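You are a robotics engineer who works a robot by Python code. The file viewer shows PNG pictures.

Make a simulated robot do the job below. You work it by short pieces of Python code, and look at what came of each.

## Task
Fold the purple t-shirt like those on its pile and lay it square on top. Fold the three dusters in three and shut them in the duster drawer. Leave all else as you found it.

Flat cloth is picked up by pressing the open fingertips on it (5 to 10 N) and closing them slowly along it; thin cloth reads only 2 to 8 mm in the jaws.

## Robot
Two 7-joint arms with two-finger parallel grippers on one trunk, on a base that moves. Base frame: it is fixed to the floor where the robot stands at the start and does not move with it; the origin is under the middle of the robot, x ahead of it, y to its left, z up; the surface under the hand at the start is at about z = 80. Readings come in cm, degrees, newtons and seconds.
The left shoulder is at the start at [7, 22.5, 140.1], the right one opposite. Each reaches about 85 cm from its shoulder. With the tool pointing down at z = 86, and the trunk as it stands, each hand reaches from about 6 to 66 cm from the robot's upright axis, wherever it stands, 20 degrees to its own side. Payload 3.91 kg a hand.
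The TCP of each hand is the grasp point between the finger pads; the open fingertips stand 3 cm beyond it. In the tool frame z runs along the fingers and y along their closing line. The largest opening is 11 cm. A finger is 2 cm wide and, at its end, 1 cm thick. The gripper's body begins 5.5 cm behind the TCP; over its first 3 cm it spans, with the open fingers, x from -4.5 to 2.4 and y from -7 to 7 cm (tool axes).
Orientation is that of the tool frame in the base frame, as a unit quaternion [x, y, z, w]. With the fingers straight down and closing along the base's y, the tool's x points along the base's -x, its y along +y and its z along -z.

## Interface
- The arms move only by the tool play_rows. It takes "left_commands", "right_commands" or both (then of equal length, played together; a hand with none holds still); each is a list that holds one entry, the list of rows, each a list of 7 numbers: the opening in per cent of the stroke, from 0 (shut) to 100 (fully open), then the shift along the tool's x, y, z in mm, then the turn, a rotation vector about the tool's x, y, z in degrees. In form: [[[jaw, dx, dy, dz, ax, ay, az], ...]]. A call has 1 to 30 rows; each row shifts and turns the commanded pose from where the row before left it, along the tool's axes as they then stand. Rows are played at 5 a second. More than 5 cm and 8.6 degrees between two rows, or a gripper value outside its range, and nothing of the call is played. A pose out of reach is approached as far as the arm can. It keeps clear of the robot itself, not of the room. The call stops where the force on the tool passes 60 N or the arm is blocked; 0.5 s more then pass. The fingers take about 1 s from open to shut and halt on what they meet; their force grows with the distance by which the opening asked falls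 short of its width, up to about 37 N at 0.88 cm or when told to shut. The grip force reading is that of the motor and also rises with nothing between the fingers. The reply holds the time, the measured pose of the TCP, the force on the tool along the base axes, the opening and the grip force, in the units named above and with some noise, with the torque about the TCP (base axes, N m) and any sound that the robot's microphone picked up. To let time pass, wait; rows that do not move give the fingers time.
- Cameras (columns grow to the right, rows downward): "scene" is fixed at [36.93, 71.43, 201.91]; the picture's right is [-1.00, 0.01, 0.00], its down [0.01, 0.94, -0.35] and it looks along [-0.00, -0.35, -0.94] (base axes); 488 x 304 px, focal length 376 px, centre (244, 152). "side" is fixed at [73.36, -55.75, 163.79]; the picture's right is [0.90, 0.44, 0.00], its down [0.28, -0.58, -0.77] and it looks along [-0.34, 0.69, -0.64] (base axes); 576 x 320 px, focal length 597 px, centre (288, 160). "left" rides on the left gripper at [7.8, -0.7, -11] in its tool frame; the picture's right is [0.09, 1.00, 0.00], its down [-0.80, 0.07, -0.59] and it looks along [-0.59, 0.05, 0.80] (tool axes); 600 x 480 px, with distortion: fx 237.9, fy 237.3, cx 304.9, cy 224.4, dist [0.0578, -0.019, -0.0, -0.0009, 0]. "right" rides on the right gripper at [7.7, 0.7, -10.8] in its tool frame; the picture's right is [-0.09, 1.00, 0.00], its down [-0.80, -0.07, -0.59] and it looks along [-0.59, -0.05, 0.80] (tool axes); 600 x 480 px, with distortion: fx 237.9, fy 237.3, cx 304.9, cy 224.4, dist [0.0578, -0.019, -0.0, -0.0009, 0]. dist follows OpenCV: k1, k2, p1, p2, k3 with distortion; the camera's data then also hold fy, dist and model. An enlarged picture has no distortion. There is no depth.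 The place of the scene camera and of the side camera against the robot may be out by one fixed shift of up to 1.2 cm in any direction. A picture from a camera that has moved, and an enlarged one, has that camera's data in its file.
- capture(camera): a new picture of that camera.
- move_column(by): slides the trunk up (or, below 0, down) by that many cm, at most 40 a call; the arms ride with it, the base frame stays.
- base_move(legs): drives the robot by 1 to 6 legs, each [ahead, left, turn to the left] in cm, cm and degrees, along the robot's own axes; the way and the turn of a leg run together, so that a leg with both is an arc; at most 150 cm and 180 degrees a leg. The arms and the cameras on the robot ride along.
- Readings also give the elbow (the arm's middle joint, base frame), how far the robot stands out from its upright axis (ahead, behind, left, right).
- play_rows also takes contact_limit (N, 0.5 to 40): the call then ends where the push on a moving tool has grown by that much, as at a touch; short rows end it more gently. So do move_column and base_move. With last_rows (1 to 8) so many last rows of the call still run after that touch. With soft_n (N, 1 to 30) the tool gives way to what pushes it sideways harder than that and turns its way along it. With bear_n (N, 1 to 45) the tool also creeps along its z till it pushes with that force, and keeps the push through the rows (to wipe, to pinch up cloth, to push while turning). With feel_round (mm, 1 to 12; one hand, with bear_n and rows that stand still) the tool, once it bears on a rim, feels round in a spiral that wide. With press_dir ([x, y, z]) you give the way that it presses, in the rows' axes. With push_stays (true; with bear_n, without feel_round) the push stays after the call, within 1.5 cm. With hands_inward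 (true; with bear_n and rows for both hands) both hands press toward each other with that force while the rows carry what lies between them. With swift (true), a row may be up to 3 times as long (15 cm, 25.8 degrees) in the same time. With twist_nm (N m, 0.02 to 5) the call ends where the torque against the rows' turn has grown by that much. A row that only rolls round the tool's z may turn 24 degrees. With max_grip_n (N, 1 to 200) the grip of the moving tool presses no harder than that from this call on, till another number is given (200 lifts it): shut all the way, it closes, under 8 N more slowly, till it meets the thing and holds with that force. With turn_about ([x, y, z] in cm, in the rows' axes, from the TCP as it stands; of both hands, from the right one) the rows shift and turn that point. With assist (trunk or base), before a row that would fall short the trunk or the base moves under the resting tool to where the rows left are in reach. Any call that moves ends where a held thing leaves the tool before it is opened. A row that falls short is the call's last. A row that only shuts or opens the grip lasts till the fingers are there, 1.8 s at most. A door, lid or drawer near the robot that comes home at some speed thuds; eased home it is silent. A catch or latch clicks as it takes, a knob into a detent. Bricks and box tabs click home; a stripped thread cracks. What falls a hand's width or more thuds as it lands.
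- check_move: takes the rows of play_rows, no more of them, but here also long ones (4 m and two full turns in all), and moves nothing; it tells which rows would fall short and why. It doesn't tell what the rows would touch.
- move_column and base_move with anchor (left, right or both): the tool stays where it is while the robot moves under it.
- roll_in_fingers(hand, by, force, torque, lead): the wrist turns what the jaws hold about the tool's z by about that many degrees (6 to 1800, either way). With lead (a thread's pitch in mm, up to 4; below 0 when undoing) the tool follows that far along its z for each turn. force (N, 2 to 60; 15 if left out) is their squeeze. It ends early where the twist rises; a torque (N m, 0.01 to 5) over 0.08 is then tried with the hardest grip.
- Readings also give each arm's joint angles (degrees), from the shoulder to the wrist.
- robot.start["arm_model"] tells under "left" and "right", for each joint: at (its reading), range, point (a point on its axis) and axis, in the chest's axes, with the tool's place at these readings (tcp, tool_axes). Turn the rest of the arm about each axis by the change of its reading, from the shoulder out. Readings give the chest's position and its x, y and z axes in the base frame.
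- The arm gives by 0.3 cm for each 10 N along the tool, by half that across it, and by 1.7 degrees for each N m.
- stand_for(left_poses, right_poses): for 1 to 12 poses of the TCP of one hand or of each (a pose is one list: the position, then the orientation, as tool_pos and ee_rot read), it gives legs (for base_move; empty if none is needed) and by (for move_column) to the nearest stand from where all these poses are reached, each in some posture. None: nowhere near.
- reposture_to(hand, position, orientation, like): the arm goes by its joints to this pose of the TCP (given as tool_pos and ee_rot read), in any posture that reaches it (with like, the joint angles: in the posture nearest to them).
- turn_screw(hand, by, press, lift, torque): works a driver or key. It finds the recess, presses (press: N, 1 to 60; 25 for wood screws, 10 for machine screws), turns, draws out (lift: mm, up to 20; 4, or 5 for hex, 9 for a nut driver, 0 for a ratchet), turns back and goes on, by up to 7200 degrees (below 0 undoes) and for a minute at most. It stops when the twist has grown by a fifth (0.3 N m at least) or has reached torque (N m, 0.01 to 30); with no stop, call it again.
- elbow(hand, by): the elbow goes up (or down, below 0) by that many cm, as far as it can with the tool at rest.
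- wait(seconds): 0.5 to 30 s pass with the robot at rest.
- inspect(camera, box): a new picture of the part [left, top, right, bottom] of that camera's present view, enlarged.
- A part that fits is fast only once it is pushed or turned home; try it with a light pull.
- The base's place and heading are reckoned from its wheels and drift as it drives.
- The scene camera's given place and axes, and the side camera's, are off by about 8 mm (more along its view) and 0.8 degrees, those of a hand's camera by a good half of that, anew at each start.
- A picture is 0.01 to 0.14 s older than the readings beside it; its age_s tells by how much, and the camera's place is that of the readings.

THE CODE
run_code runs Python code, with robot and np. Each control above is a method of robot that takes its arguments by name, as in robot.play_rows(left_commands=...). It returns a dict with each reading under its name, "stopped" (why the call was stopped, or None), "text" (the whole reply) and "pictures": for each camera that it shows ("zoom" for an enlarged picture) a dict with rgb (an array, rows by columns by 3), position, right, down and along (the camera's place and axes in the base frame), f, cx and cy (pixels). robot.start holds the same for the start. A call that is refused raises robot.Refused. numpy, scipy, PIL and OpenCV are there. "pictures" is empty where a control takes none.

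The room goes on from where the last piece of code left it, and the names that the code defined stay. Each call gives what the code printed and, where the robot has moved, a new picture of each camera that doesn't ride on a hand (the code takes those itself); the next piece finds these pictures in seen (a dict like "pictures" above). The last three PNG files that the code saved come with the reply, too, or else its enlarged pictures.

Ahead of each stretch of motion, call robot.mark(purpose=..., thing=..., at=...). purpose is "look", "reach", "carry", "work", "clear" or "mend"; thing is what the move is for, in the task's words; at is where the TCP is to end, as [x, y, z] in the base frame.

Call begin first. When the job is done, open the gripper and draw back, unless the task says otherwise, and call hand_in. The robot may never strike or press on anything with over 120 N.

Request:
begin()

```text
The code runs in /workdir/runs/start0.
time_s: 0.0
left_tool_pos: [28.55, 38.67, 102.88]
left_ee_rot: [-0.002, 1.0, -0.001, 0.0]
left_force: [0.0, 0.0, 0.0]
left_ft_torque: [0.0, 0.0, 0.0]
left_grip_width: 11.0
left_gripper_force: 0.0
left_joint angles: [-55.3, 78.7, 35.4, 125.1, -76.6, -16.9, 115.2]
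left_elbow: [4.0, 52.1, 136.1]
right_tool_pos: [37.5, 2.46, 104.9]
right_ee_rot: [0.0, 1.0, 0.0, 0.0]
right_force: [0.0, 0.0, 0.0]
right_ft_torque: [0.0, 0.0, 0.0]
right_grip_width: 11.0
right_gripper_force: 0.1
right_joint angles: [4.7, -5.1, -38.0, 108.2, -2.7, -115.0, 40.7]
right_elbow: [11.0, -18.6, 110.6]
trunk travel left (down, up): [-89.6, 4.4]
robot x, y, heading: [0.01, -0.06, 0.1]
stands out: [43.0, 26.0, 60.0, 28.0]
chest position: [0.32, 0.3, 140.07]
chest axes: [[1.0, 0.0, -0.0023], [0.0, 1.0, -0.0021], [0.0023, 0.0021, 1.0]]
at 0 s; pictures: scene, side
```

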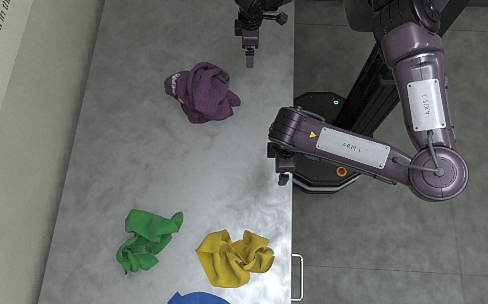

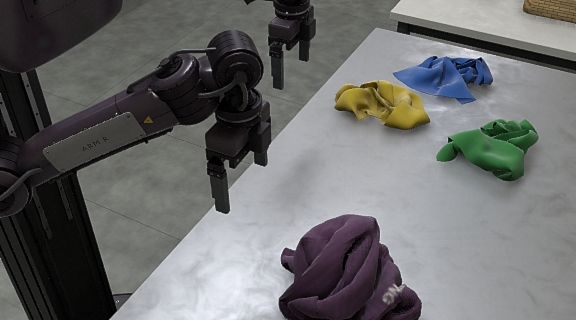

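```python
from PIL import Image
import json
print(robot.start.keys())
print(robot.start['text'] if 'text' in robot.start else '')
print(robot.start['arm_model'])
def save(p,name,scale=1):
    im=Image.fromarray(np.asarray(p['rgb']).astype(np.uint8))
    if scale!=1: im=im.resize((int(im.width*scale),int(im.height*scale)),Image.LANCZOS)
    im.save(name)
P={}
for c in ['left','right','scene','side']:
    r=robot.capture(camera=c)
    P[c]=r['pictures'][c]
    print(c,{k:v for k,v in P[c].items() if k!='rgb'})
save(P['left'],'l.png',1.5);save(P['right'],'r.png',1.5);save(P['scene'],'s.png',2)
```

```text
dict_keys(['stopped', 'text', 'time_s', 'left_tool_pos', 'left_ee_rot', 'left_force', 'left_ft_torque', 'left_grip_width', 'left_gripper_force', 'left_joint angles', 'left_elbow', 'right_tool_pos', 'right_ee_rot', 'right_force', 'right_ft_torque', 'right_grip_width', 'right_gripper_force', 'right_joint angles', 'right_elbow', 'trunk travel left (down, up)', 'robot x, y, heading', 'stands out', 'chest position', 'chest axes', 'pictures', 'arm_model'])
time_s: 0.0
left_tool_pos: [28.55, 38.67, 102.88]
left_ee_rot: [-0.002, 1.0, -0.001, 0.0]
left_force: [0.0, 0.0, 0.0]
left_ft_torque: [0.0, 0.0, 0.0]
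left_grip_width: 11.0
left_gripper_force: 0.0
left_joint angles: [-55.3, 78.7, 35.4, 125.1, -76.6, -16.9, 115.2]
left_elbow: [4.0, 52.1, 136.1]
right_tool_pos: [37.5, 2.46, 104.9]
right_ee_rot: [0.0, 1.0, 0.0, 0.0]
right_force: [0.0, 0.0, 0.0]
right_ft_torque: [0.0, 0.0, 0.0]
right_grip_width: 11.0
right_gripper_force: 0.1
right_joint angles: [4.7, -5.1, -38.0, 108.2, -2.7, -115.0, 40.7]
right_elbow: [11.0, -18.6, 110.6]
trunk travel left (down, up): [-89.6, 4.4]
robot x, y, heading: [0.01, -0.06, 0.1]
stands out: [43.0, 26.0, 60.0, 28.0]
chest position: [0.32, 0.3, 140.07]
chest axes: [[1.0, 0.0, -0.0023], [0.0, 1.0, -0.0021], [0.0023, 0.0021, 1.0]]
{'left': {'at': [-55.34, 78.72, 35.44, 125.14, -76.62, -16.93, 115.17], 'range': [[-66.0, 170.0], [-23.0, 147.0], [-147.0, 147.0], [2.0, 144.0], [-84.0, 84.0], [-115.0, 115.0], [-172.0, 172.0]], 'point': [[6.68, 15.2, 0.07], [6.68, 22.2, 0.08], [5.23, 31.03, -0.9], [3.72, 51.86, -3.89], [28.89, 40.16, -10.7], [28.0, 38.2, -17.88], [28.02, 38.21, -23.38]], 'axis': [[0.0, -1.0, -0.0021], [0.5706, 0.0018, -0.8213], [0.1606, -0.9809, 0.1095], [-0.3254, -0.1574, -0.9324], [-0.4049, -0.8679, 0.2878], [-0.9066, 0.422, -0.003], [-0.0043, -0.002, 1.0]], 'slides': [False, False, False, False, False, False, False], 'tcp': [28.08, 38.24, -36.88], 'tool_axes': [[-1.0, -0.0036, -0.0043], [-0.0036, 1.0, 0.002], [0.0043, 0.002, -1.0]]}, 'right': {'at': [4.73, -5.15, -38.01, 108.21, -2.66, -114.98, 40.67], 'range': [[-66.0, 170.0], [-23.0, 147.0], [-147.0, 147.0], [2.0, 144.0], [-84.0, 84.0], [-115.0, 115.0], [-172.0, 172.0]], 'point': [[6.68, -15.8, 0.0], [6.68, -22.8, -0.01], [7.44, -21.97, -8.94], [10.77, -18.82, -29.53], [31.79, -2.48, -19.17], [36.94, 1.94, -15.97], [36.96, 1.96, -21.47]], 'axis': [[0.0, -1.0, -0.0021], [-0.9964, 0.0002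, -0.0847], [0.0844, 0.0918, -0.9922], [0.6196, -0.7847, -0.0199], [0.324, 0.2788, -0.904], [0.6521, -0.7582, -0.0001], [0.0042, 0.0038, -1.0]], 'slides': [False, False, False, False, False, False, False], 'tcp': [37.02, 2.01, -34.97], 'tool_axes': [[-1.0, -0.0004, -0.0042], [-0.0004, 1.0, 0.0038], [0.0042, 0.0038, -1.0]]}}
left {'position': array([ 20.8 ,  38.05, 113.8 ]), 'right': array([-0.0924,  0.9957, -0.0013]), 'down': array([0.8003, 0.075 , 0.5949]), 'along': array([ 0.5924,  0.054 , -0.8038]), 'f': 237.9, 'cx': 304.9, 'cy': 224.4, 'fy': 237.3, 'dist': array([ 0.0578, -0.019 , -0.    , -0.0009,  0.    ]), 'model': 'radial', 'age_s': 0.046}
right {'position': array([ 29.86,   3.14, 115.63]), 'right': array([8.690e-02, 9.963e-01, 7.000e-04]), 'down': array([ 0.8007, -0.0702,  0.5948]), 'along': array([ 0.5926, -0.0511, -0.8039]), 'f': 237.9, 'cx': 304.9, 'cy': 224.4, 'fy': 237.3, 'dist': array([ 0.0578, -0.019 , -0.    , -0.0009,  0.    ]), 'model': 'radial', 'age_s': 0.034}
scene {'position': array([ 36.93,  71.43, 201.91]), 'right': array([-1.    ,  0.0092,  0.    ]), 'down': array([ 0.0086,  0.938 , -0.3467]), 'along': array([-0.0032, -0.3466, -0.938 ]), 'f': 375.7, 'cx': 244.0, 'cy': 152.0, 'age_s': 0.02}
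side {'position': array([ 73.36, -55.75, 163.79]), 'right': array([0.899, 0.438, 0.   ]), 'down': array([ 0.2809, -0.5765, -0.7673]), 'along': array([-0.3361,  0.6898, -0.6413]), 'f': 597.1, 'cx': 288.0, 'cy': 160.0, 'age_s': 0.016}
at 0 s; pictures: l.png, r.png, s.png
```

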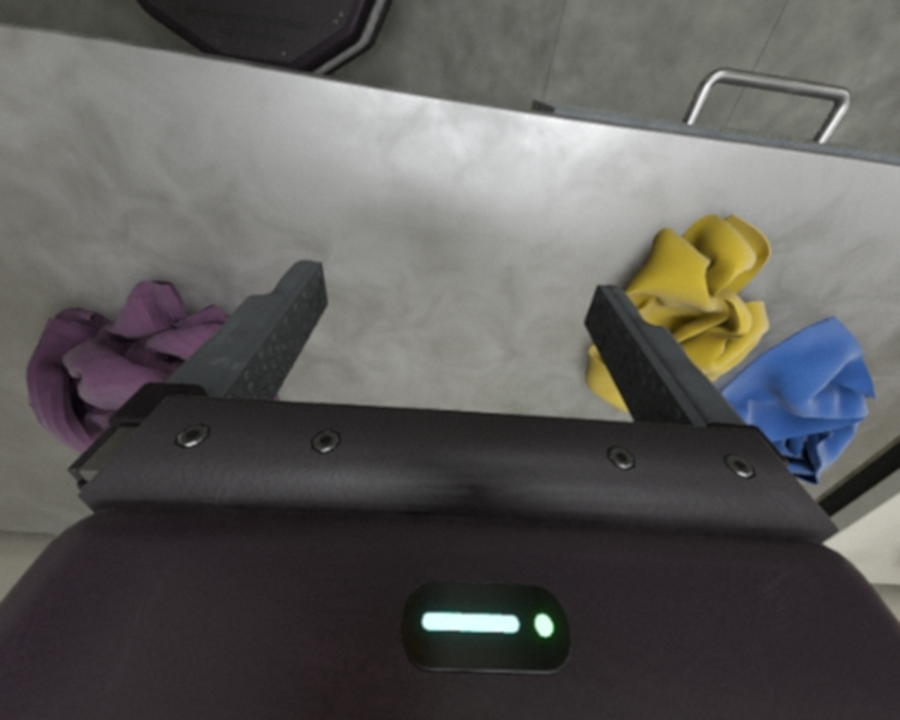

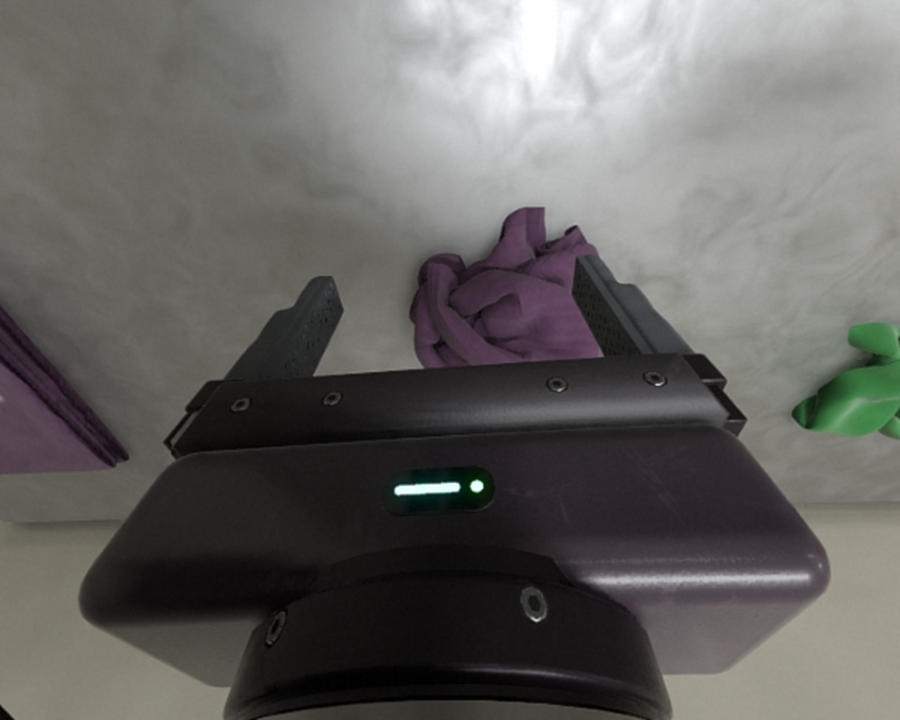

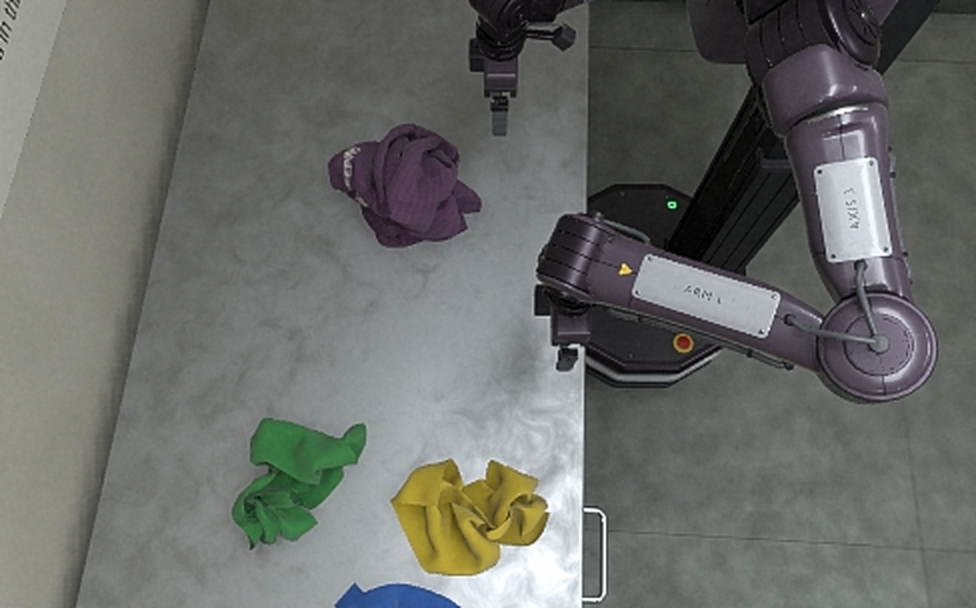

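```python
import cv2
from scipy.spatial.transform import Rotation as Rot
def ray(p,u,v):
    if 'dist' in p and p.get('dist') is not None:
        K=np.array([[p['f'],0,p['cx']],[0,p.get('fy',p['f']),p['cy']],[0,0,1.]])
        xy=cv2.undistortPoints(np.array([[[u,v]]],float),K,np.array(p['dist'],float))[0,0]
    else:
        xy=np.array([(u-p['cx'])/p['f'],(v-p['cy'])/p.get('fy',p['f'])])
    d=np.array(p['along'])+xy[0]*np.array(p['right'])+xy[1]*np.array(p['down'])
    return np.array(p['position'],float),d/np.linalg.norm(d)
def onz(p,u,v,z=80.):
    o,d=ray(p,u,v); return o+d*(z-o[2])/d[2]
def proj(p,X):
    X=np.asarray(X,float); sh=X.shape[:-1]; X=X.reshape(-1,3)-np.array(p['position'])
    zc=X@np.array(p['along']); x=X@np.array(p['right'])/zc; y=X@np.array(p['down'])/zc
    if p.get('dist') is not None:
        k1,k2,p1,p2,k3=p['dist']; r2=x*x+y*y
        bad=r2>3.3
        rad=1+k1*r2+k2*r2**2+k3*r2**3
        x,y=x*rad+2*p1*x*y+p2*(r2+2*x*x), y*rad+p1*(r2+2*y*y)+2*p2*x*y
        x=np.where(bad,1e3,x)
    u=p['cx']+p['f']*x; v=p['cy']+p.get('fy',p['f'])*y
    u=np.where(zc<=0,-1e4,u)
    return np.stack([u,v],-1).reshape(sh+(2,))
def tri(obs):
    A=np.zeros((3,3));b=np.zeros(3)
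    for p,u,v in obs:
        o,d=ray(p,u,v);M=np.eye(3)-np.outer(d,d);A+=M;b+=M@o
    X=np.linalg.solve(A,b)
    res=[np.linalg.norm(np.cross(X-ray(p,u,v)[0],ray(p,u,v)[1])) for p,u,v in obs]
    return X,res
from PIL import ImageDraw
def ortho(p,xr,yr,z=80.,s=10,grid=10,name=None):
    # top view: up = +x, left = +y
    H=int((xr[1]-xr[0])*s);W=int((yr[1]-yr[0])*s)
    xs=xr[1]-(np.arange(H)+.5)/s; ys=yr[1]-(np.arange(W)+.5)/s
    G=np.stack([np.repeat(xs[:,None],W,1),np.repeat(ys[None],H,0),np.full((H,W),z)],-1)
    uv=proj(p,G).astype(np.float32)
    im=cv2.remap(np.asarray(p['rgb']).astype(np.uint8),uv[...,0]-.5,uv[...,1]-.5,cv2.INTER_CUBIC)
    raw=im.copy()
    I=Image.fromarray(im)
    if grid:
        D=ImageDraw.Draw(I,'RGBA')
        for x in np.arange(np.ceil(xr[0]/grid)*grid,xr[1],grid):
            r=(xr[1]-x)*s; D.line([(0,r),(W,r)],fill=(0,255,255,70)); D.text((2,r+1),'x%g'%x,fill=(255,255,0,255))
        for y in np.arange(np.ceil(yr[0]/grid)*grid,yr[1],grid):
            c=(yr[1]-y)*s; D.line([(c,0),(c,H)],fill=(0,255,255,70)); D.text((c+2,2),'y%g'%y,fill=(255,255,0,255))
    if name: I.save(name)
    return I,raw
ortho(P['scene'],(10,100),(-30,90),s=8,name='a.png')
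ortho(P['right'],(10,100),(-70,50),s=8,name='b.png')
ortho(P['side'],(10,100),(-20,130),s=7,name='c.png')
```

```text
at 0 s; pictures: a.png, b.png, c.png
```

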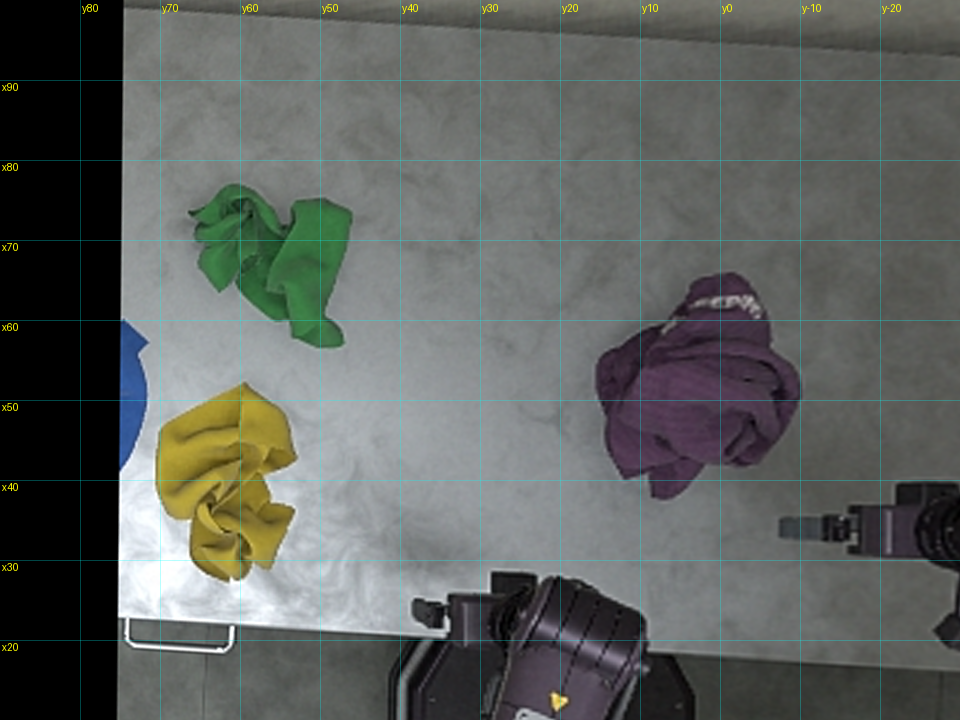

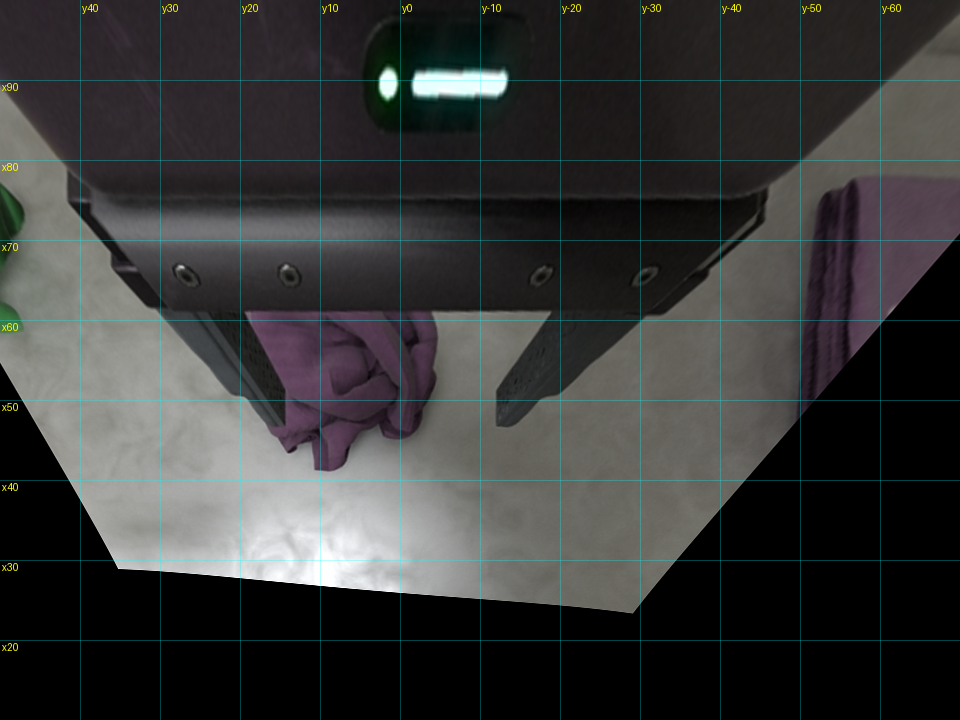

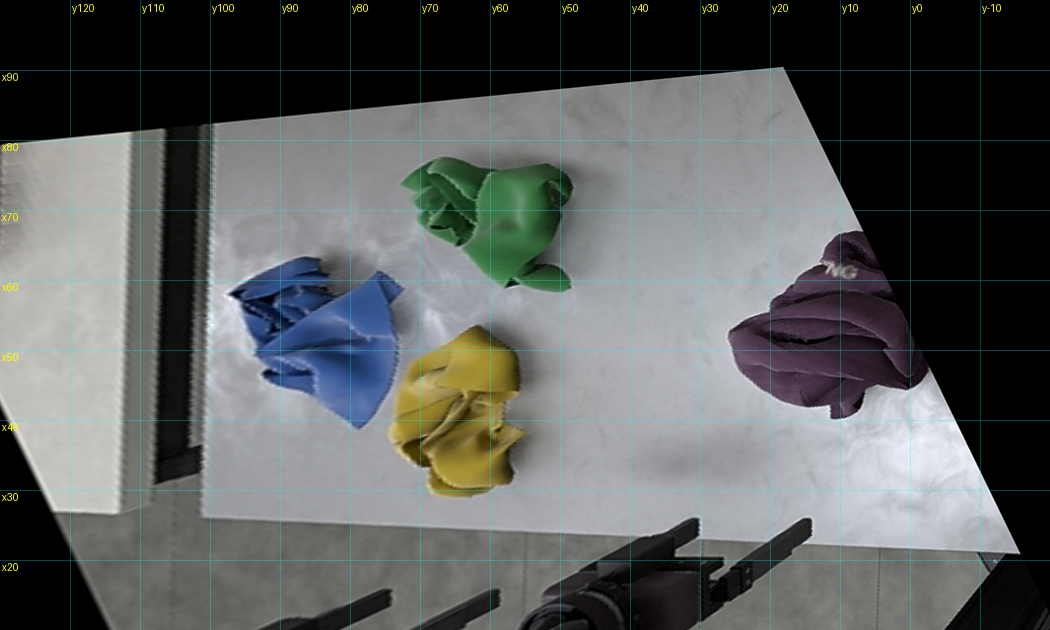

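```python
def insp(cam,box):
    r=robot.inspect(camera=cam,box=list(box)); p=r['pictures']['zoom']; return p
z=insp('scene',[0,0,100,100]); print({k:v for k,v in z.items() if k!='rgb'}, z['rgb'].shape); save(z,'a.png')
z=insp('scene',[155,45,255,135]); save(z,'b.png')
z=insp('right',[0,170,160,350]); save(z,'c.png')
```

```text
{'position': array([ 36.93,  71.43, 201.91]), 'right': array([-1.    ,  0.0092,  0.    ]), 'down': array([ 0.0086,  0.938 , -0.3467]), 'along': array([-0.0032, -0.3466, -0.938 ]), 'f': 1142.2, 'cx': 741.8, 'cy': 462.1, 'age_s': 0.02} (304, 488, 3)
at 0 s; pictures: a.png, b.png, c.png
```

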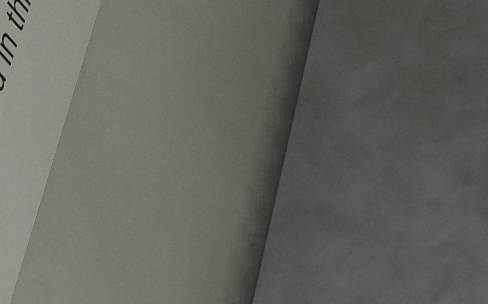

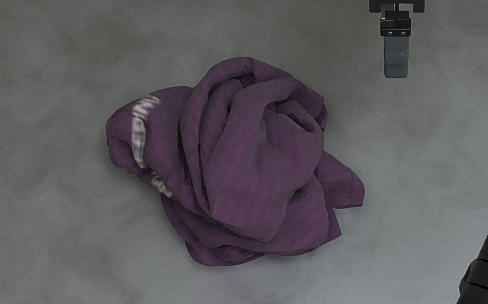

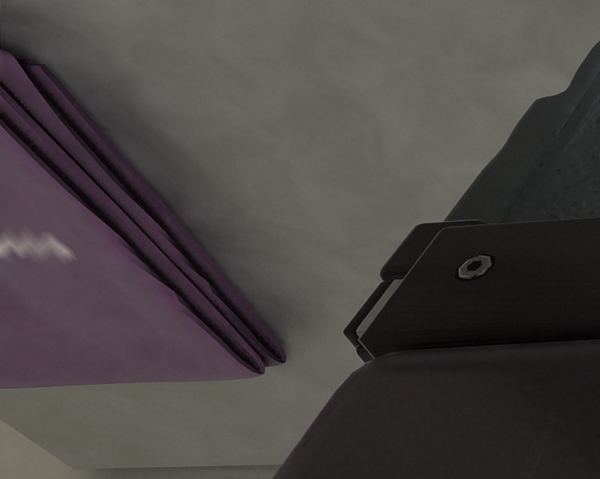

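```python
def onx(p,u,v,x):
    o,d=ray(p,u,v); return o+d*(x-o[0])/d[0]
for uv in [(33,0),(3,100),(0,0),(0,30)]: print(uv,onx(P['scene'],*uv,96))
S={}
def upd(r):
    for k,v in r.items():
        if k not in('pictures','text'): S[k]=v
    return r
upd(robot.start)
def pose(h): return np.array(S[h+'_tool_pos'],float),Rot.from_quat(S[h+'_ee_rot'])
RD=Rot.from_quat([0,1,0,0])
def ori(yaw=0,pitch=0,roll=0):
    # fingers down; pitch>0 tips the fingers toward +x (before yaw); roll>0 tips them toward +y (before yaw); yaw about base z
    return Rot.from_euler('z',yaw,degrees=True)*Rot.from_euler('y',-pitch,degrees=True)*Rot.from_euler('x',roll,degrees=True)*RD
print(ori(0,30,0).apply([0,0,1]),ori(0,0,30).apply([0,0,1]))
JAW={'left':100,'right':100}
def seg_n(p0,R0,p1,R1,v,w):
    return max(1,int(np.ceil(max(np.linalg.norm(p1-p0)/v,np.degrees((R0.inv()*R1).magnitude())/w)-1e-6)))
def poses_to_rows(p0,R0,L):
    rows=[]
    for p,R,j in L:
        d=R0.inv().apply(p-p0)*10; a=(R0.inv()*R).as_rotvec(degrees=True)
        rows.append([float(np.clip(j,0,100))]+[float(x) for x in d]+[float(x) for x in a]); p0,R0=p,R
    return rows
def interp(p0,R0,j0,p1,R1,j1,n):
    a=(R0.inv()*R1).as_rotvec()
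    return [(p0+(p1-p0)*k/n,R0*Rot.from_rotvec(a*k/n),j1) for k in range(1,n+1)]
def plan(W,v=4.5,w=8.0):
    # W: dict hand -> list of waypoints (pos,R,jaw[,n]); same count for both hands; None keeps
    hs=list(W); cur={h:pose(h)+(JAW[h],) for h in hs}; out={h:[] for h in hs}
    for i in range(len(W[hs[0]])):
        n=1;tg={}
        for h in hs:
            wp=W[h][i]; p0,R0,j0=cur[h]
            if wp is None: wp=(None,None,None)
            p1=p0 if wp[0] is None else np.array(wp[0],float); R1=R0 if wp[1] is None else wp[1]; j1=j0 if len(wp)<3 or wp[2] is None else wp[2]
            tg[h]=(p1,R1,j1); n=max(n,seg_n(p0,R0,p1,R1,v,w),wp[3] if len(wp)>3 else 1)
        for h in hs:
            out[h]+=interp(*cur[h],*tg[h],n); cur[h]=tg[h]
    return out
def short(r):
    s='t=%.1f stopped=%s'%(r.get('time_s',-1),r.get('stopped'))
    for h in('left','right'):
        if h+'_tool_pos' in r: s+='\n  %s p=%s z^=%s F=%s w=%s gf=%s J=%s'%(h[0],r[h+'_tool_pos'],np.round(Rot.from_quat(r[h+'_ee_rot']).apply([0,0,1]),2).tolist(),r[h+'_force'],r[h+'_grip_width'],r[h+'_gripper_force'],r[h+'_joint angles'])
    return s
def check(W,v=4.5,w=8.0):
    o=plan(W,v,w); kw={}
    for h in o:
        rows=poses_to_rows(*pose(h),o[h])
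        if len(rows)>30:
            idx=np.unique(np.round(np.linspace(0,len(rows)-1,30)).astype(int)); rows=poses_to_rows(*pose(h),[o[h][i] for i in idx])
        kw[h+'_commands']=[rows]
    r=robot.check_move(**kw); print(r['text']); return r
W={'right':[([42,-30,122],ori(-15,60),100)]}
check(W)
W={'right':[([42,-30,122],ori(-15,60),100),([50,-55,112],ori(-15,0),100)]}
check(W)
```

```text
(33, 0) [ 96.          -6.40846817 116.99601937]
(3, 100) [ 96.          26.70847047 119.38786062]
(0, 0) [ 96.           4.1539977  128.59962557]
(0, 30) [ 96.          11.10165856 126.13643409]
[ 0.5        0.        -0.8660254] [ 0.         0.5       -0.8660254]
right hand would fall short: row 7, 8, 9 (row 7: joint 4, 5 at its end (1 is at the shoulder); short by 2.5 cm and 4.0 degrees; the last pose is in reach with the trunk moved by -25.0 cm; with assist the robot looks for a place from which the rows are in reach)
right hand would fall short: row 7, 8, 9, 10, 11, 12, 13, 14, 15, 16, 17 (row 7: joint 4, 5 at its end (1 is at the shoulder); short by 2.5 cm and 4.0 degrees; another posture of the arm reaches the last pose; with assist the robot looks for a place from which the rows are in reach)
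at 0 s; pictures: scene, side
```

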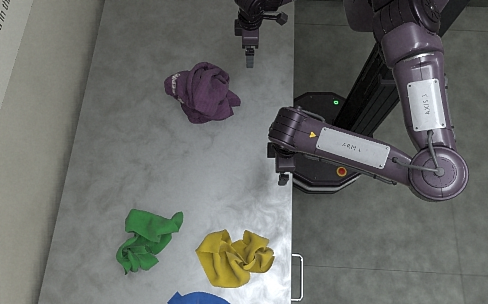

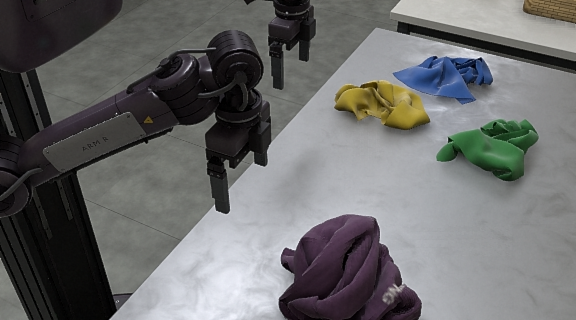

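```python
AM=robot.start['arm_model']
def fk(h,q,chest=None):
    m=AM[h]; R=np.eye(3); t=np.zeros(3); pts=[];axs=[]
    for i in range(7):
        a=np.array(m['axis'][i]);a=a/np.linalg.norm(a); c=np.array(m['point'][i])
        pts.append(R@c+t); axs.append(R@a)
        Ri=Rot.from_rotvec(a*np.radians(q[i]-m['at'][i])).as_matrix()
        t=R@(c-Ri@c)+t; R=R@Ri
    p=R@np.array(m['tcp'])+t; Rt=R@np.array(m['tool_axes']).T
    if chest is None: chest=(np.array(S['chest position']),np.array(S['chest axes']).T)
    c,A=chest
    return c+A@p, Rot.from_matrix(A@Rt), np.array([c+A@x for x in pts]), np.array([A@x for x in axs])
for h in('left','right'):
    p,R,pts,_=fk(h,S[h+'_joint angles']); print(p,R.as_quat(),pts[3])
from scipy.optimize import least_squares
def ik(h,p,R,q0,chest=None,wreg=0.01):
    rg=np.array(AM[h]['range']); q0=np.clip(np.array(q0,float),rg[:,0]+1.01,rg[:,1]-1.01)
    def f(q):
        pp,RR,_,_=fk(h,q,chest); return np.r_[pp-p,(R.inv()*RR).as_rotvec(degrees=True)*.5,(q-q0)*wreg]
    s=least_squares(f,q0,bounds=(rg[:,0]+1,rg[:,1]-1)); e=f(s.x)
    return s.x,np.linalg.norm(e[:3]),np.linalg.norm(e[3:6])*2
for W in [{'left':[([40,35,112],ori(-15,75),100)]},{'left':[([45,35,112],ori(-15,60),100)]},{'right':[([48,-15,112],ori(10,65),100)]},{'right':[([48,-15,112],ori(10,65),100),([50,-50,110],ori(-20,0),100)]},{'right':[([50,-50,110],ori(-20,0),100)]},{'right':[([50,-50,110],ori(0,0),100)]}]:
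    check(W)
```

```text
[ 28.321487    38.46603625 103.03460975] [-2.54317953e-03  9.99996198e-01 -3.96750440e-04  9.89487145e-04] [  4.02490025  52.14995457 136.0532741 ]
[ 37.24107843   2.19401097 104.96732722] [-1.33872535e-04  9.99999815e-01  1.42741819e-04  5.75530198e-04] [ 11.00711089 -18.60826597 110.54924591]
every row is in reach
every row is in reach
every row is in reach
every row is in reach
right hand would fall short: row 1, 2, 3, 4, 5, 6, 7, 8, 9, 10, 11, 12, 13 (row 1: joint 6 at its end (1 is at the shoulder); short by 2.0 cm and 1.0 degrees; another posture of the arm reaches the last pose; with assist the robot looks for a place from which the rows are in reach)
right hand would fall short: row 1, 2, 3, 4, 5, 6, 7, 8, 9, 10, 11, 12, 13 (row 1: joint 6 at its end (1 is at the shoulder); short by 2.0 cm and 0.0 degrees; another posture of the arm reaches the last pose; with assist the robot looks for a place from which the rows are in reach)
at 0 s; pictures: scene, side
```

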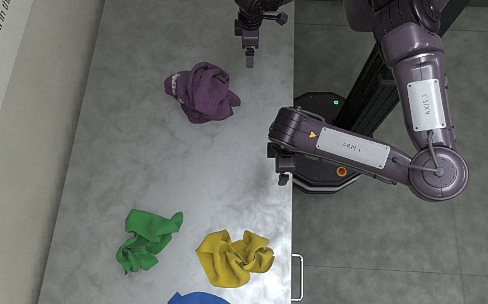

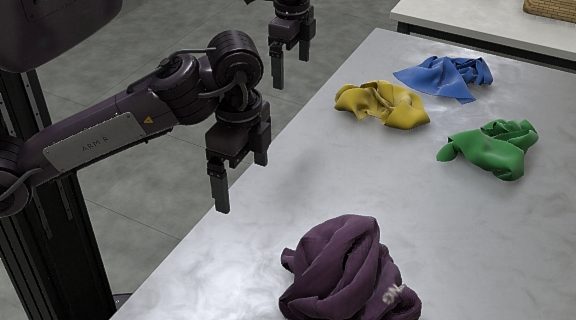

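```python
def play(out,quiet=False,**kw):
    hs=list(out); N=len(out[hs[0]]); r=None
    st={h:pose(h) for h in hs}
    for i in range(0,N,30):
        k={}
        for h in hs:
            k[h+'_commands']=[poses_to_rows(*st[h],out[h][i:i+30])]
        r=upd(robot.play_rows(**k,**kw))
        for h in hs:
            last=out[h][min(i+30,N)-1]; st[h]=last[:2]; JAW[h]=last[2]
        if r['stopped']: break
    if not quiet: print(short(r))
    ex=[l for l in r['text'].split('\n') if not any(l.startswith(s) for s in('time_s','left_','right_','trunk','robot x','stands','chest'))]
    if ex: print('  TEXT:',' | '.join(ex))
    return r
def go(W,v=4.5,w=8.0,**kw): return play(plan(W,v,w),**kw)
def cap(c): return robot.capture(camera=c)['pictures'][c]
def saver(p,name,scale=1.5):
    im=Image.fromarray(np.asarray(p['rgb']).astype(np.uint8)).rotate(180)
    im.resize((int(im.width*scale),int(im.height*scale)),Image.LANCZOS).save(name)
robot.mark(purpose='look',thing='the sign and the pile of t-shirts',at=[48,-15,112])
r=go({'right':[([48,-15,112],ori(10,65),100)]})
p1=cap('right'); saver(p1,'a.png')
```

```text
t=2.4 stopped=None
  l p=[28.56, 38.64, 102.88] z^=[-0.0, -0.0, -1.0] F=[1.3, 0.2, 0.6] w=11.0 gf=0.1 J=[-55.4, 78.7, 35.3, 124.8, -76.4, -16.8, 114.8]
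  r p=[48.0, -15.03, 112.05] z^=[0.89, 0.16, -0.42] F=[-0.2, -0.4, -1.9] w=11.0 gf=0.0 J=[18.5, 61.1, -65.0, 130.4, 32.4, -47.6, 44.2]
  TEXT: right joints allow a turn about the tool's z of: [180.0, -230.0]
at 2 s; pictures: scene, side, a.png
```

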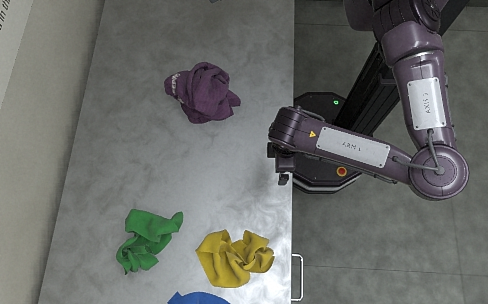

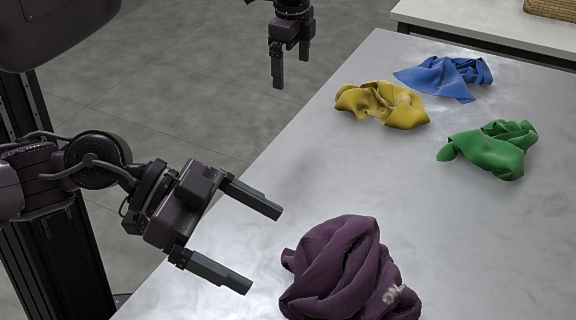

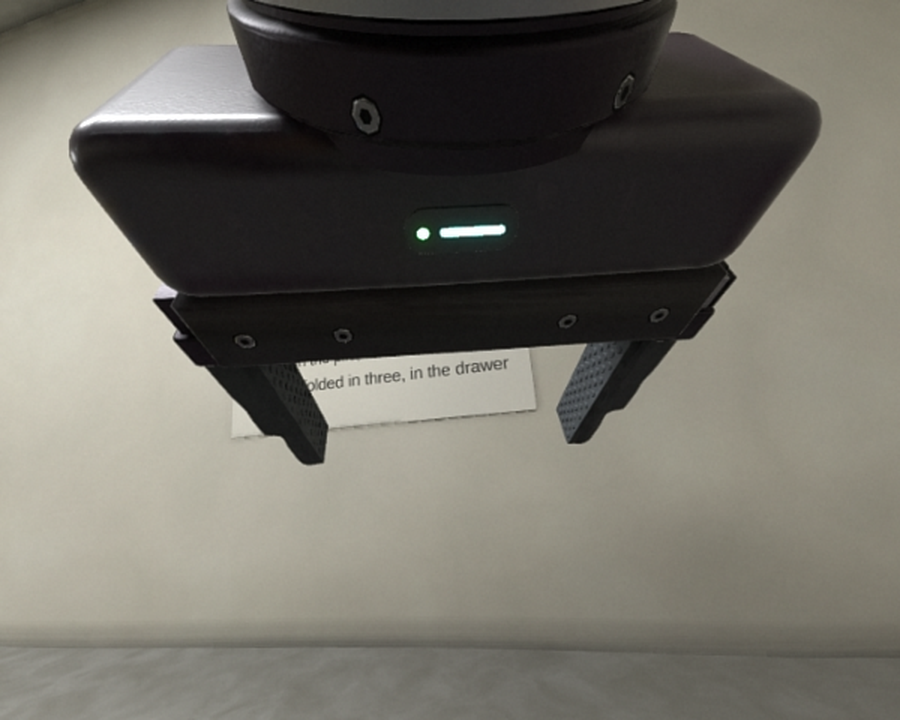

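```python
W={'right':[([50,-24,115],ori(22,82),100)]}
check({'right':W['right']+[([50,-50,112],ori(-20,0),100)]})
```

```text
every row is in reach
at 2 s; pictures: scene, side
```

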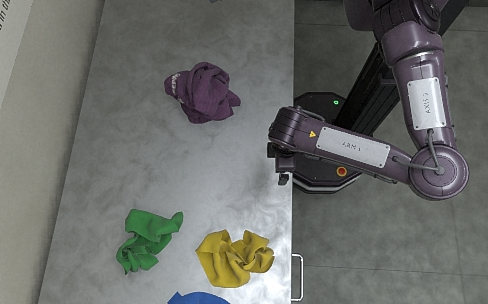

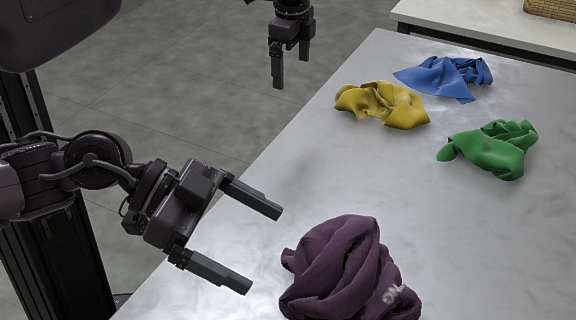

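```python
robot.mark(purpose='look',thing='the sign and the pile of t-shirts',at=[50,-24,115])
r=go({'right':[([50,-24,115],ori(22,82),100)]})
p2=cap('right'); saver(p2,'a.png')
z=insp('right',[180,100,440,260]); saver(z,'b.png')
```

```text
t=3.6 stopped=None
  l p=[28.57, 38.61, 102.91] z^=[-0.0, -0.0, -1.0] F=[0.8, 0.0, 0.1] w=11.0 gf=0.0 J=[-55.4, 78.7, 35.4, 124.8, -76.4, -16.8, 114.8]
  r p=[49.99, -24.03, 115.01] z^=[0.92, 0.37, -0.14] F=[0.8, 1.1, -0.1] w=11.0 gf=0.2 J=[14.5, 81.4, -61.9, 123.0, 34.3, -8.9, 59.7]
  TEXT: right joints allow a turn about the tool's z of: [110.0, -230.0]
at 4 s; pictures: scene, side, a.png, b.png
```

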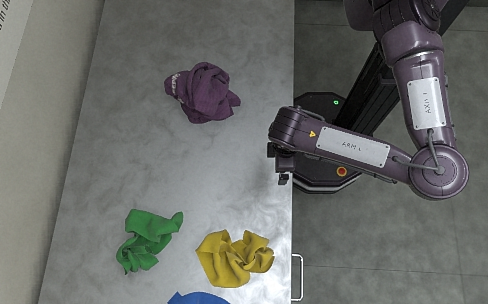

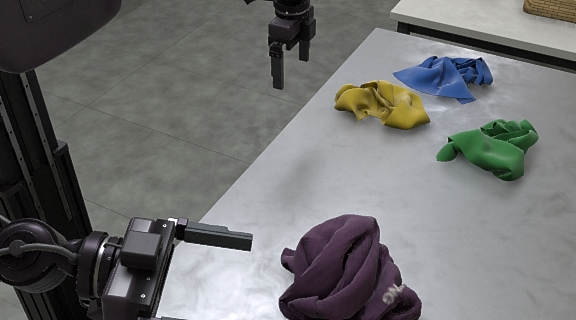

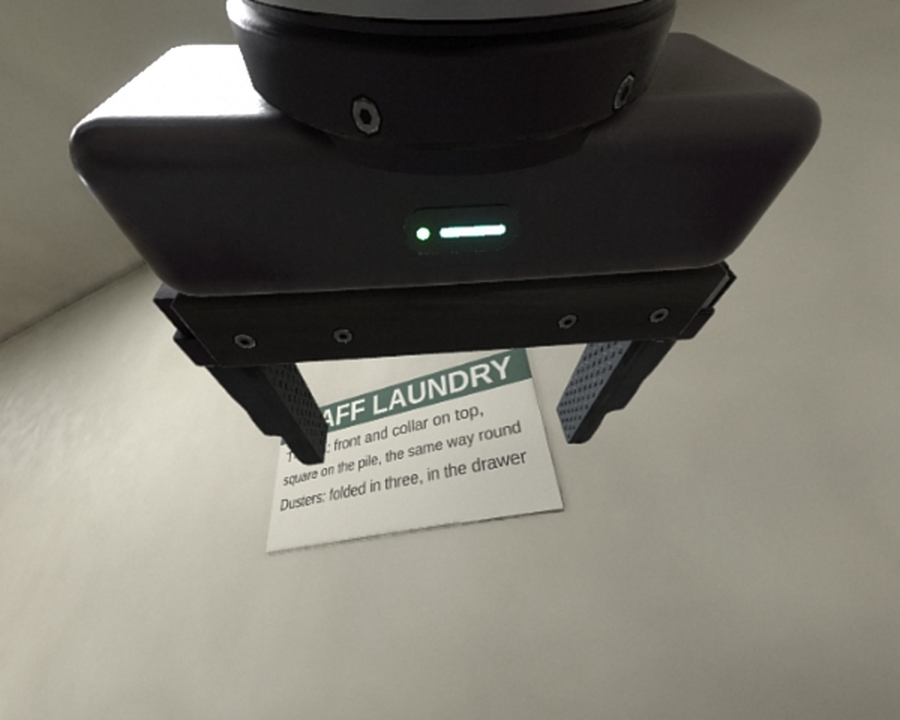

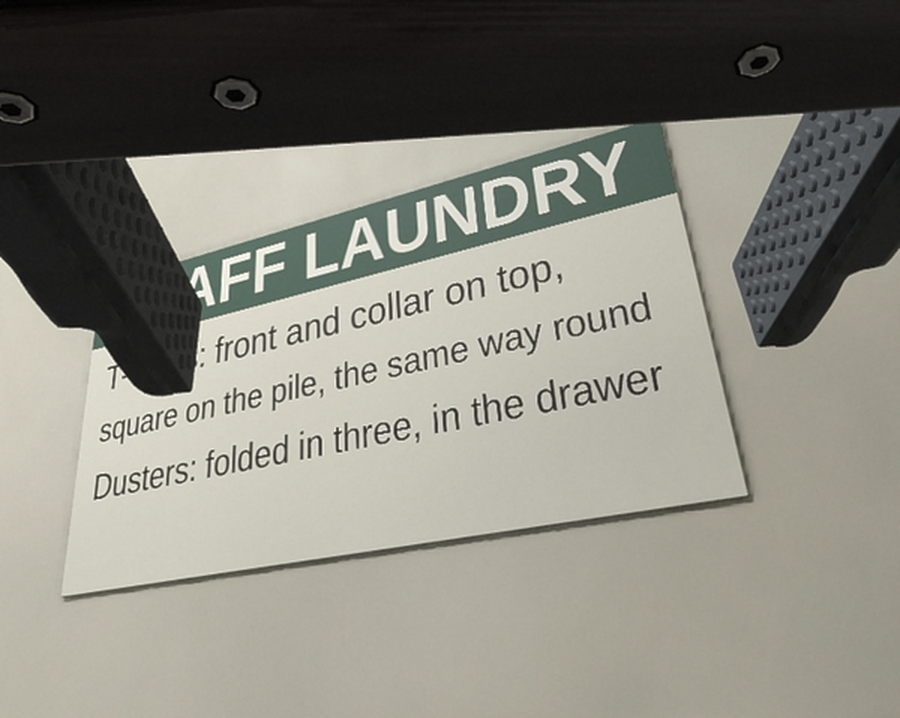

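```python
for W in [([46,-58,114],ori(-10,5),100),([44,-58,116],ori(-10,8),100),([48,-60,112],ori(-5,0),100)]:
    check({'right':[W]})
```

```text
every row is in reach
every row is in reach
every row is in reach
at 4 s; pictures: scene, side
```

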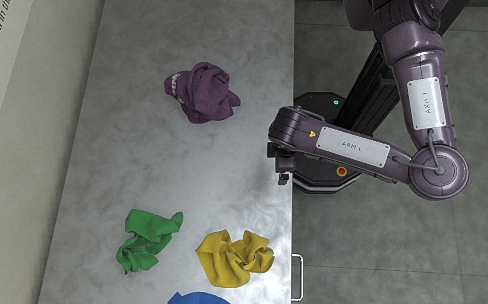

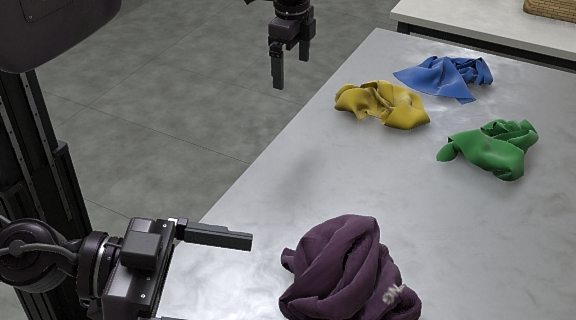

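```python
robot.mark(purpose='look',thing='the pile of t-shirts',at=[48,-59,115])
r=go({'right':[([48,-59,115],ori(-8,7),100)]})
p3=cap('right'); saver(p3,'a.png')
ortho(p3,(25,95),(-100,-30),z=84,s=12,name='b.png')
```

```text
t=7.1 stopped=None
  l p=[28.58, 38.49, 102.96] z^=[-0.0, -0.0, -1.0] F=[-0.7, 0.6, 1.0] w=11.0 gf=0.1 J=[-57.5, 78.9, 37.3, 125.1, -76.1, -16.5, 114.9]
  r p=[48.01, -59.08, 114.96] z^=[0.12, -0.02, -0.99] F=[-2.4, 0.5, 0.1] w=11.0 gf=0.1 J=[96.6, 74.8, -96.4, 64.0, -83.3, 1.9, 87.5]
  TEXT: right joints allow a turn about the tool's z of: [80.0, -260.0]
at 7 s; pictures: scene, side, a.png, b.png
```

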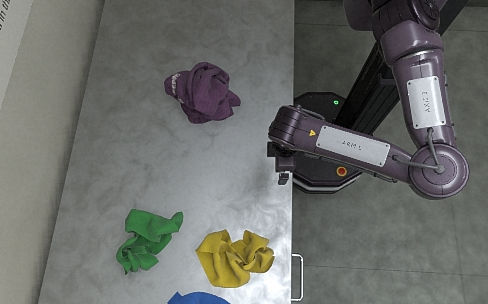

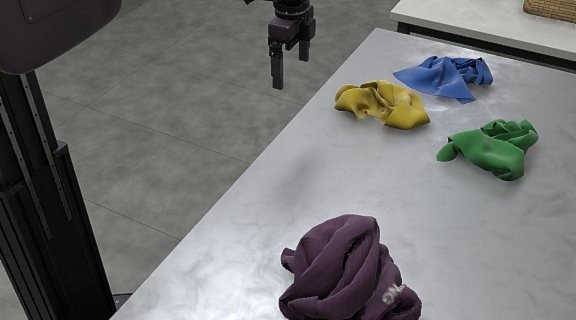

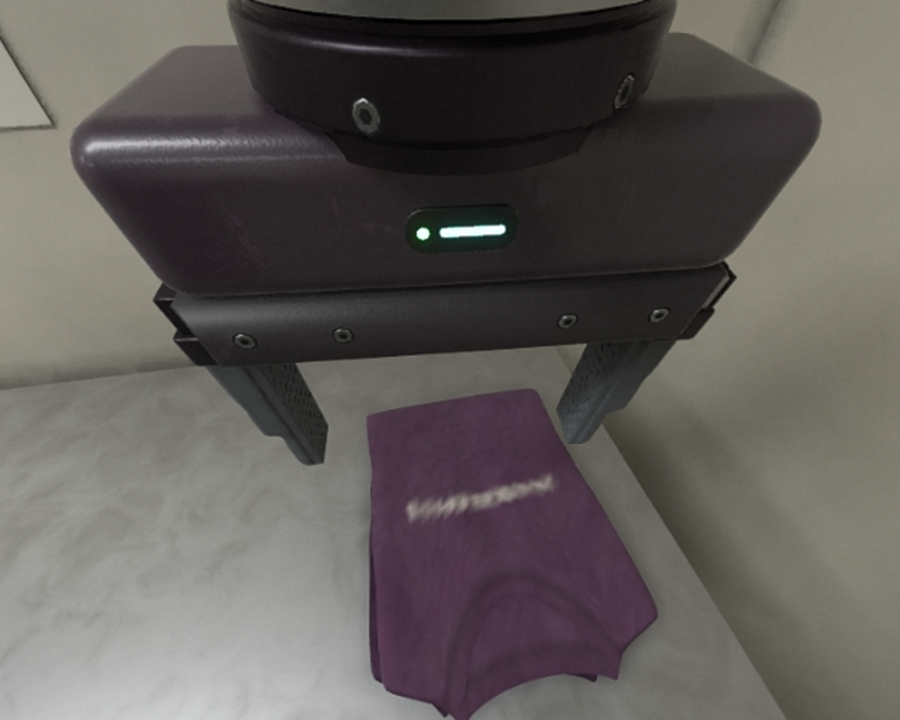

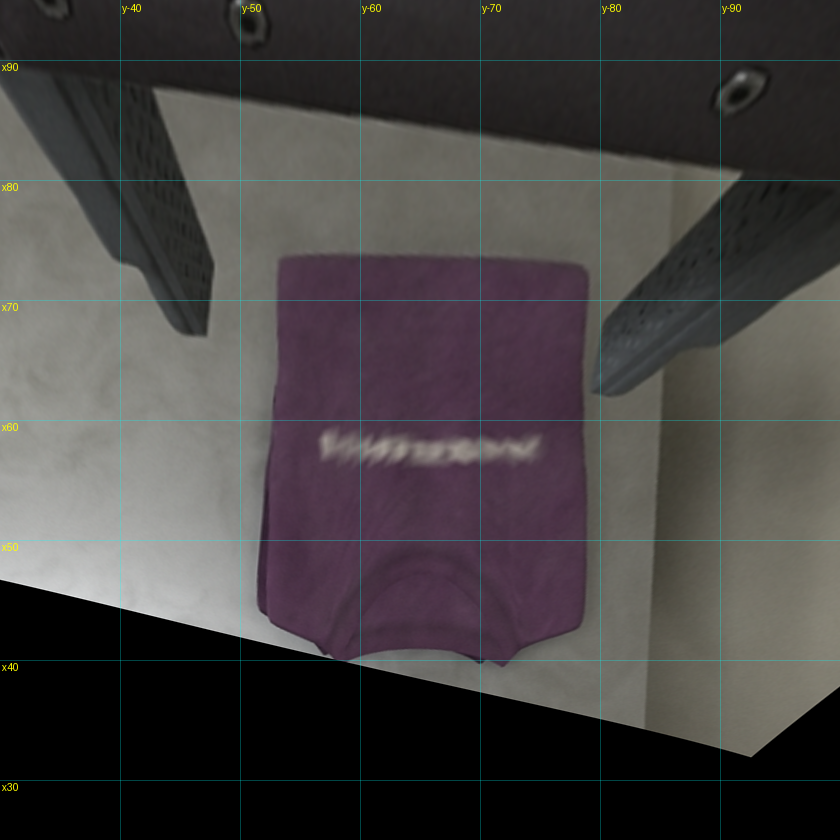

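```python
z1=insp('right',[150,0,370,230]); saver(z1,'a.png')
print({k:v for k,v in z1.items() if k!='rgb'})
im=Image.fromarray(P['right']['rgb']).crop((0,190,110,330)).resize((880,1120),Image.LANCZOS); im.save('b.png')
im=Image.fromarray(p3['rgb']).crop((150,0,370,230)).resize((880,920),Image.LANCZOS); im.save('c.png')
```

```text
{'position': array([ 39.24, -57.11, 124.63]), 'right': array([0.227 , 0.9738, 0.0123]), 'down': array([ 0.7015, -0.1723,  0.6915]), 'along': array([ 0.6756, -0.1483, -0.7222]), 'f': 511.1, 'cx': 393.0, 'cy': 466.5, 'age_s': 0.014}
at 7 s; pictures: a.png, b.png, c.png
```

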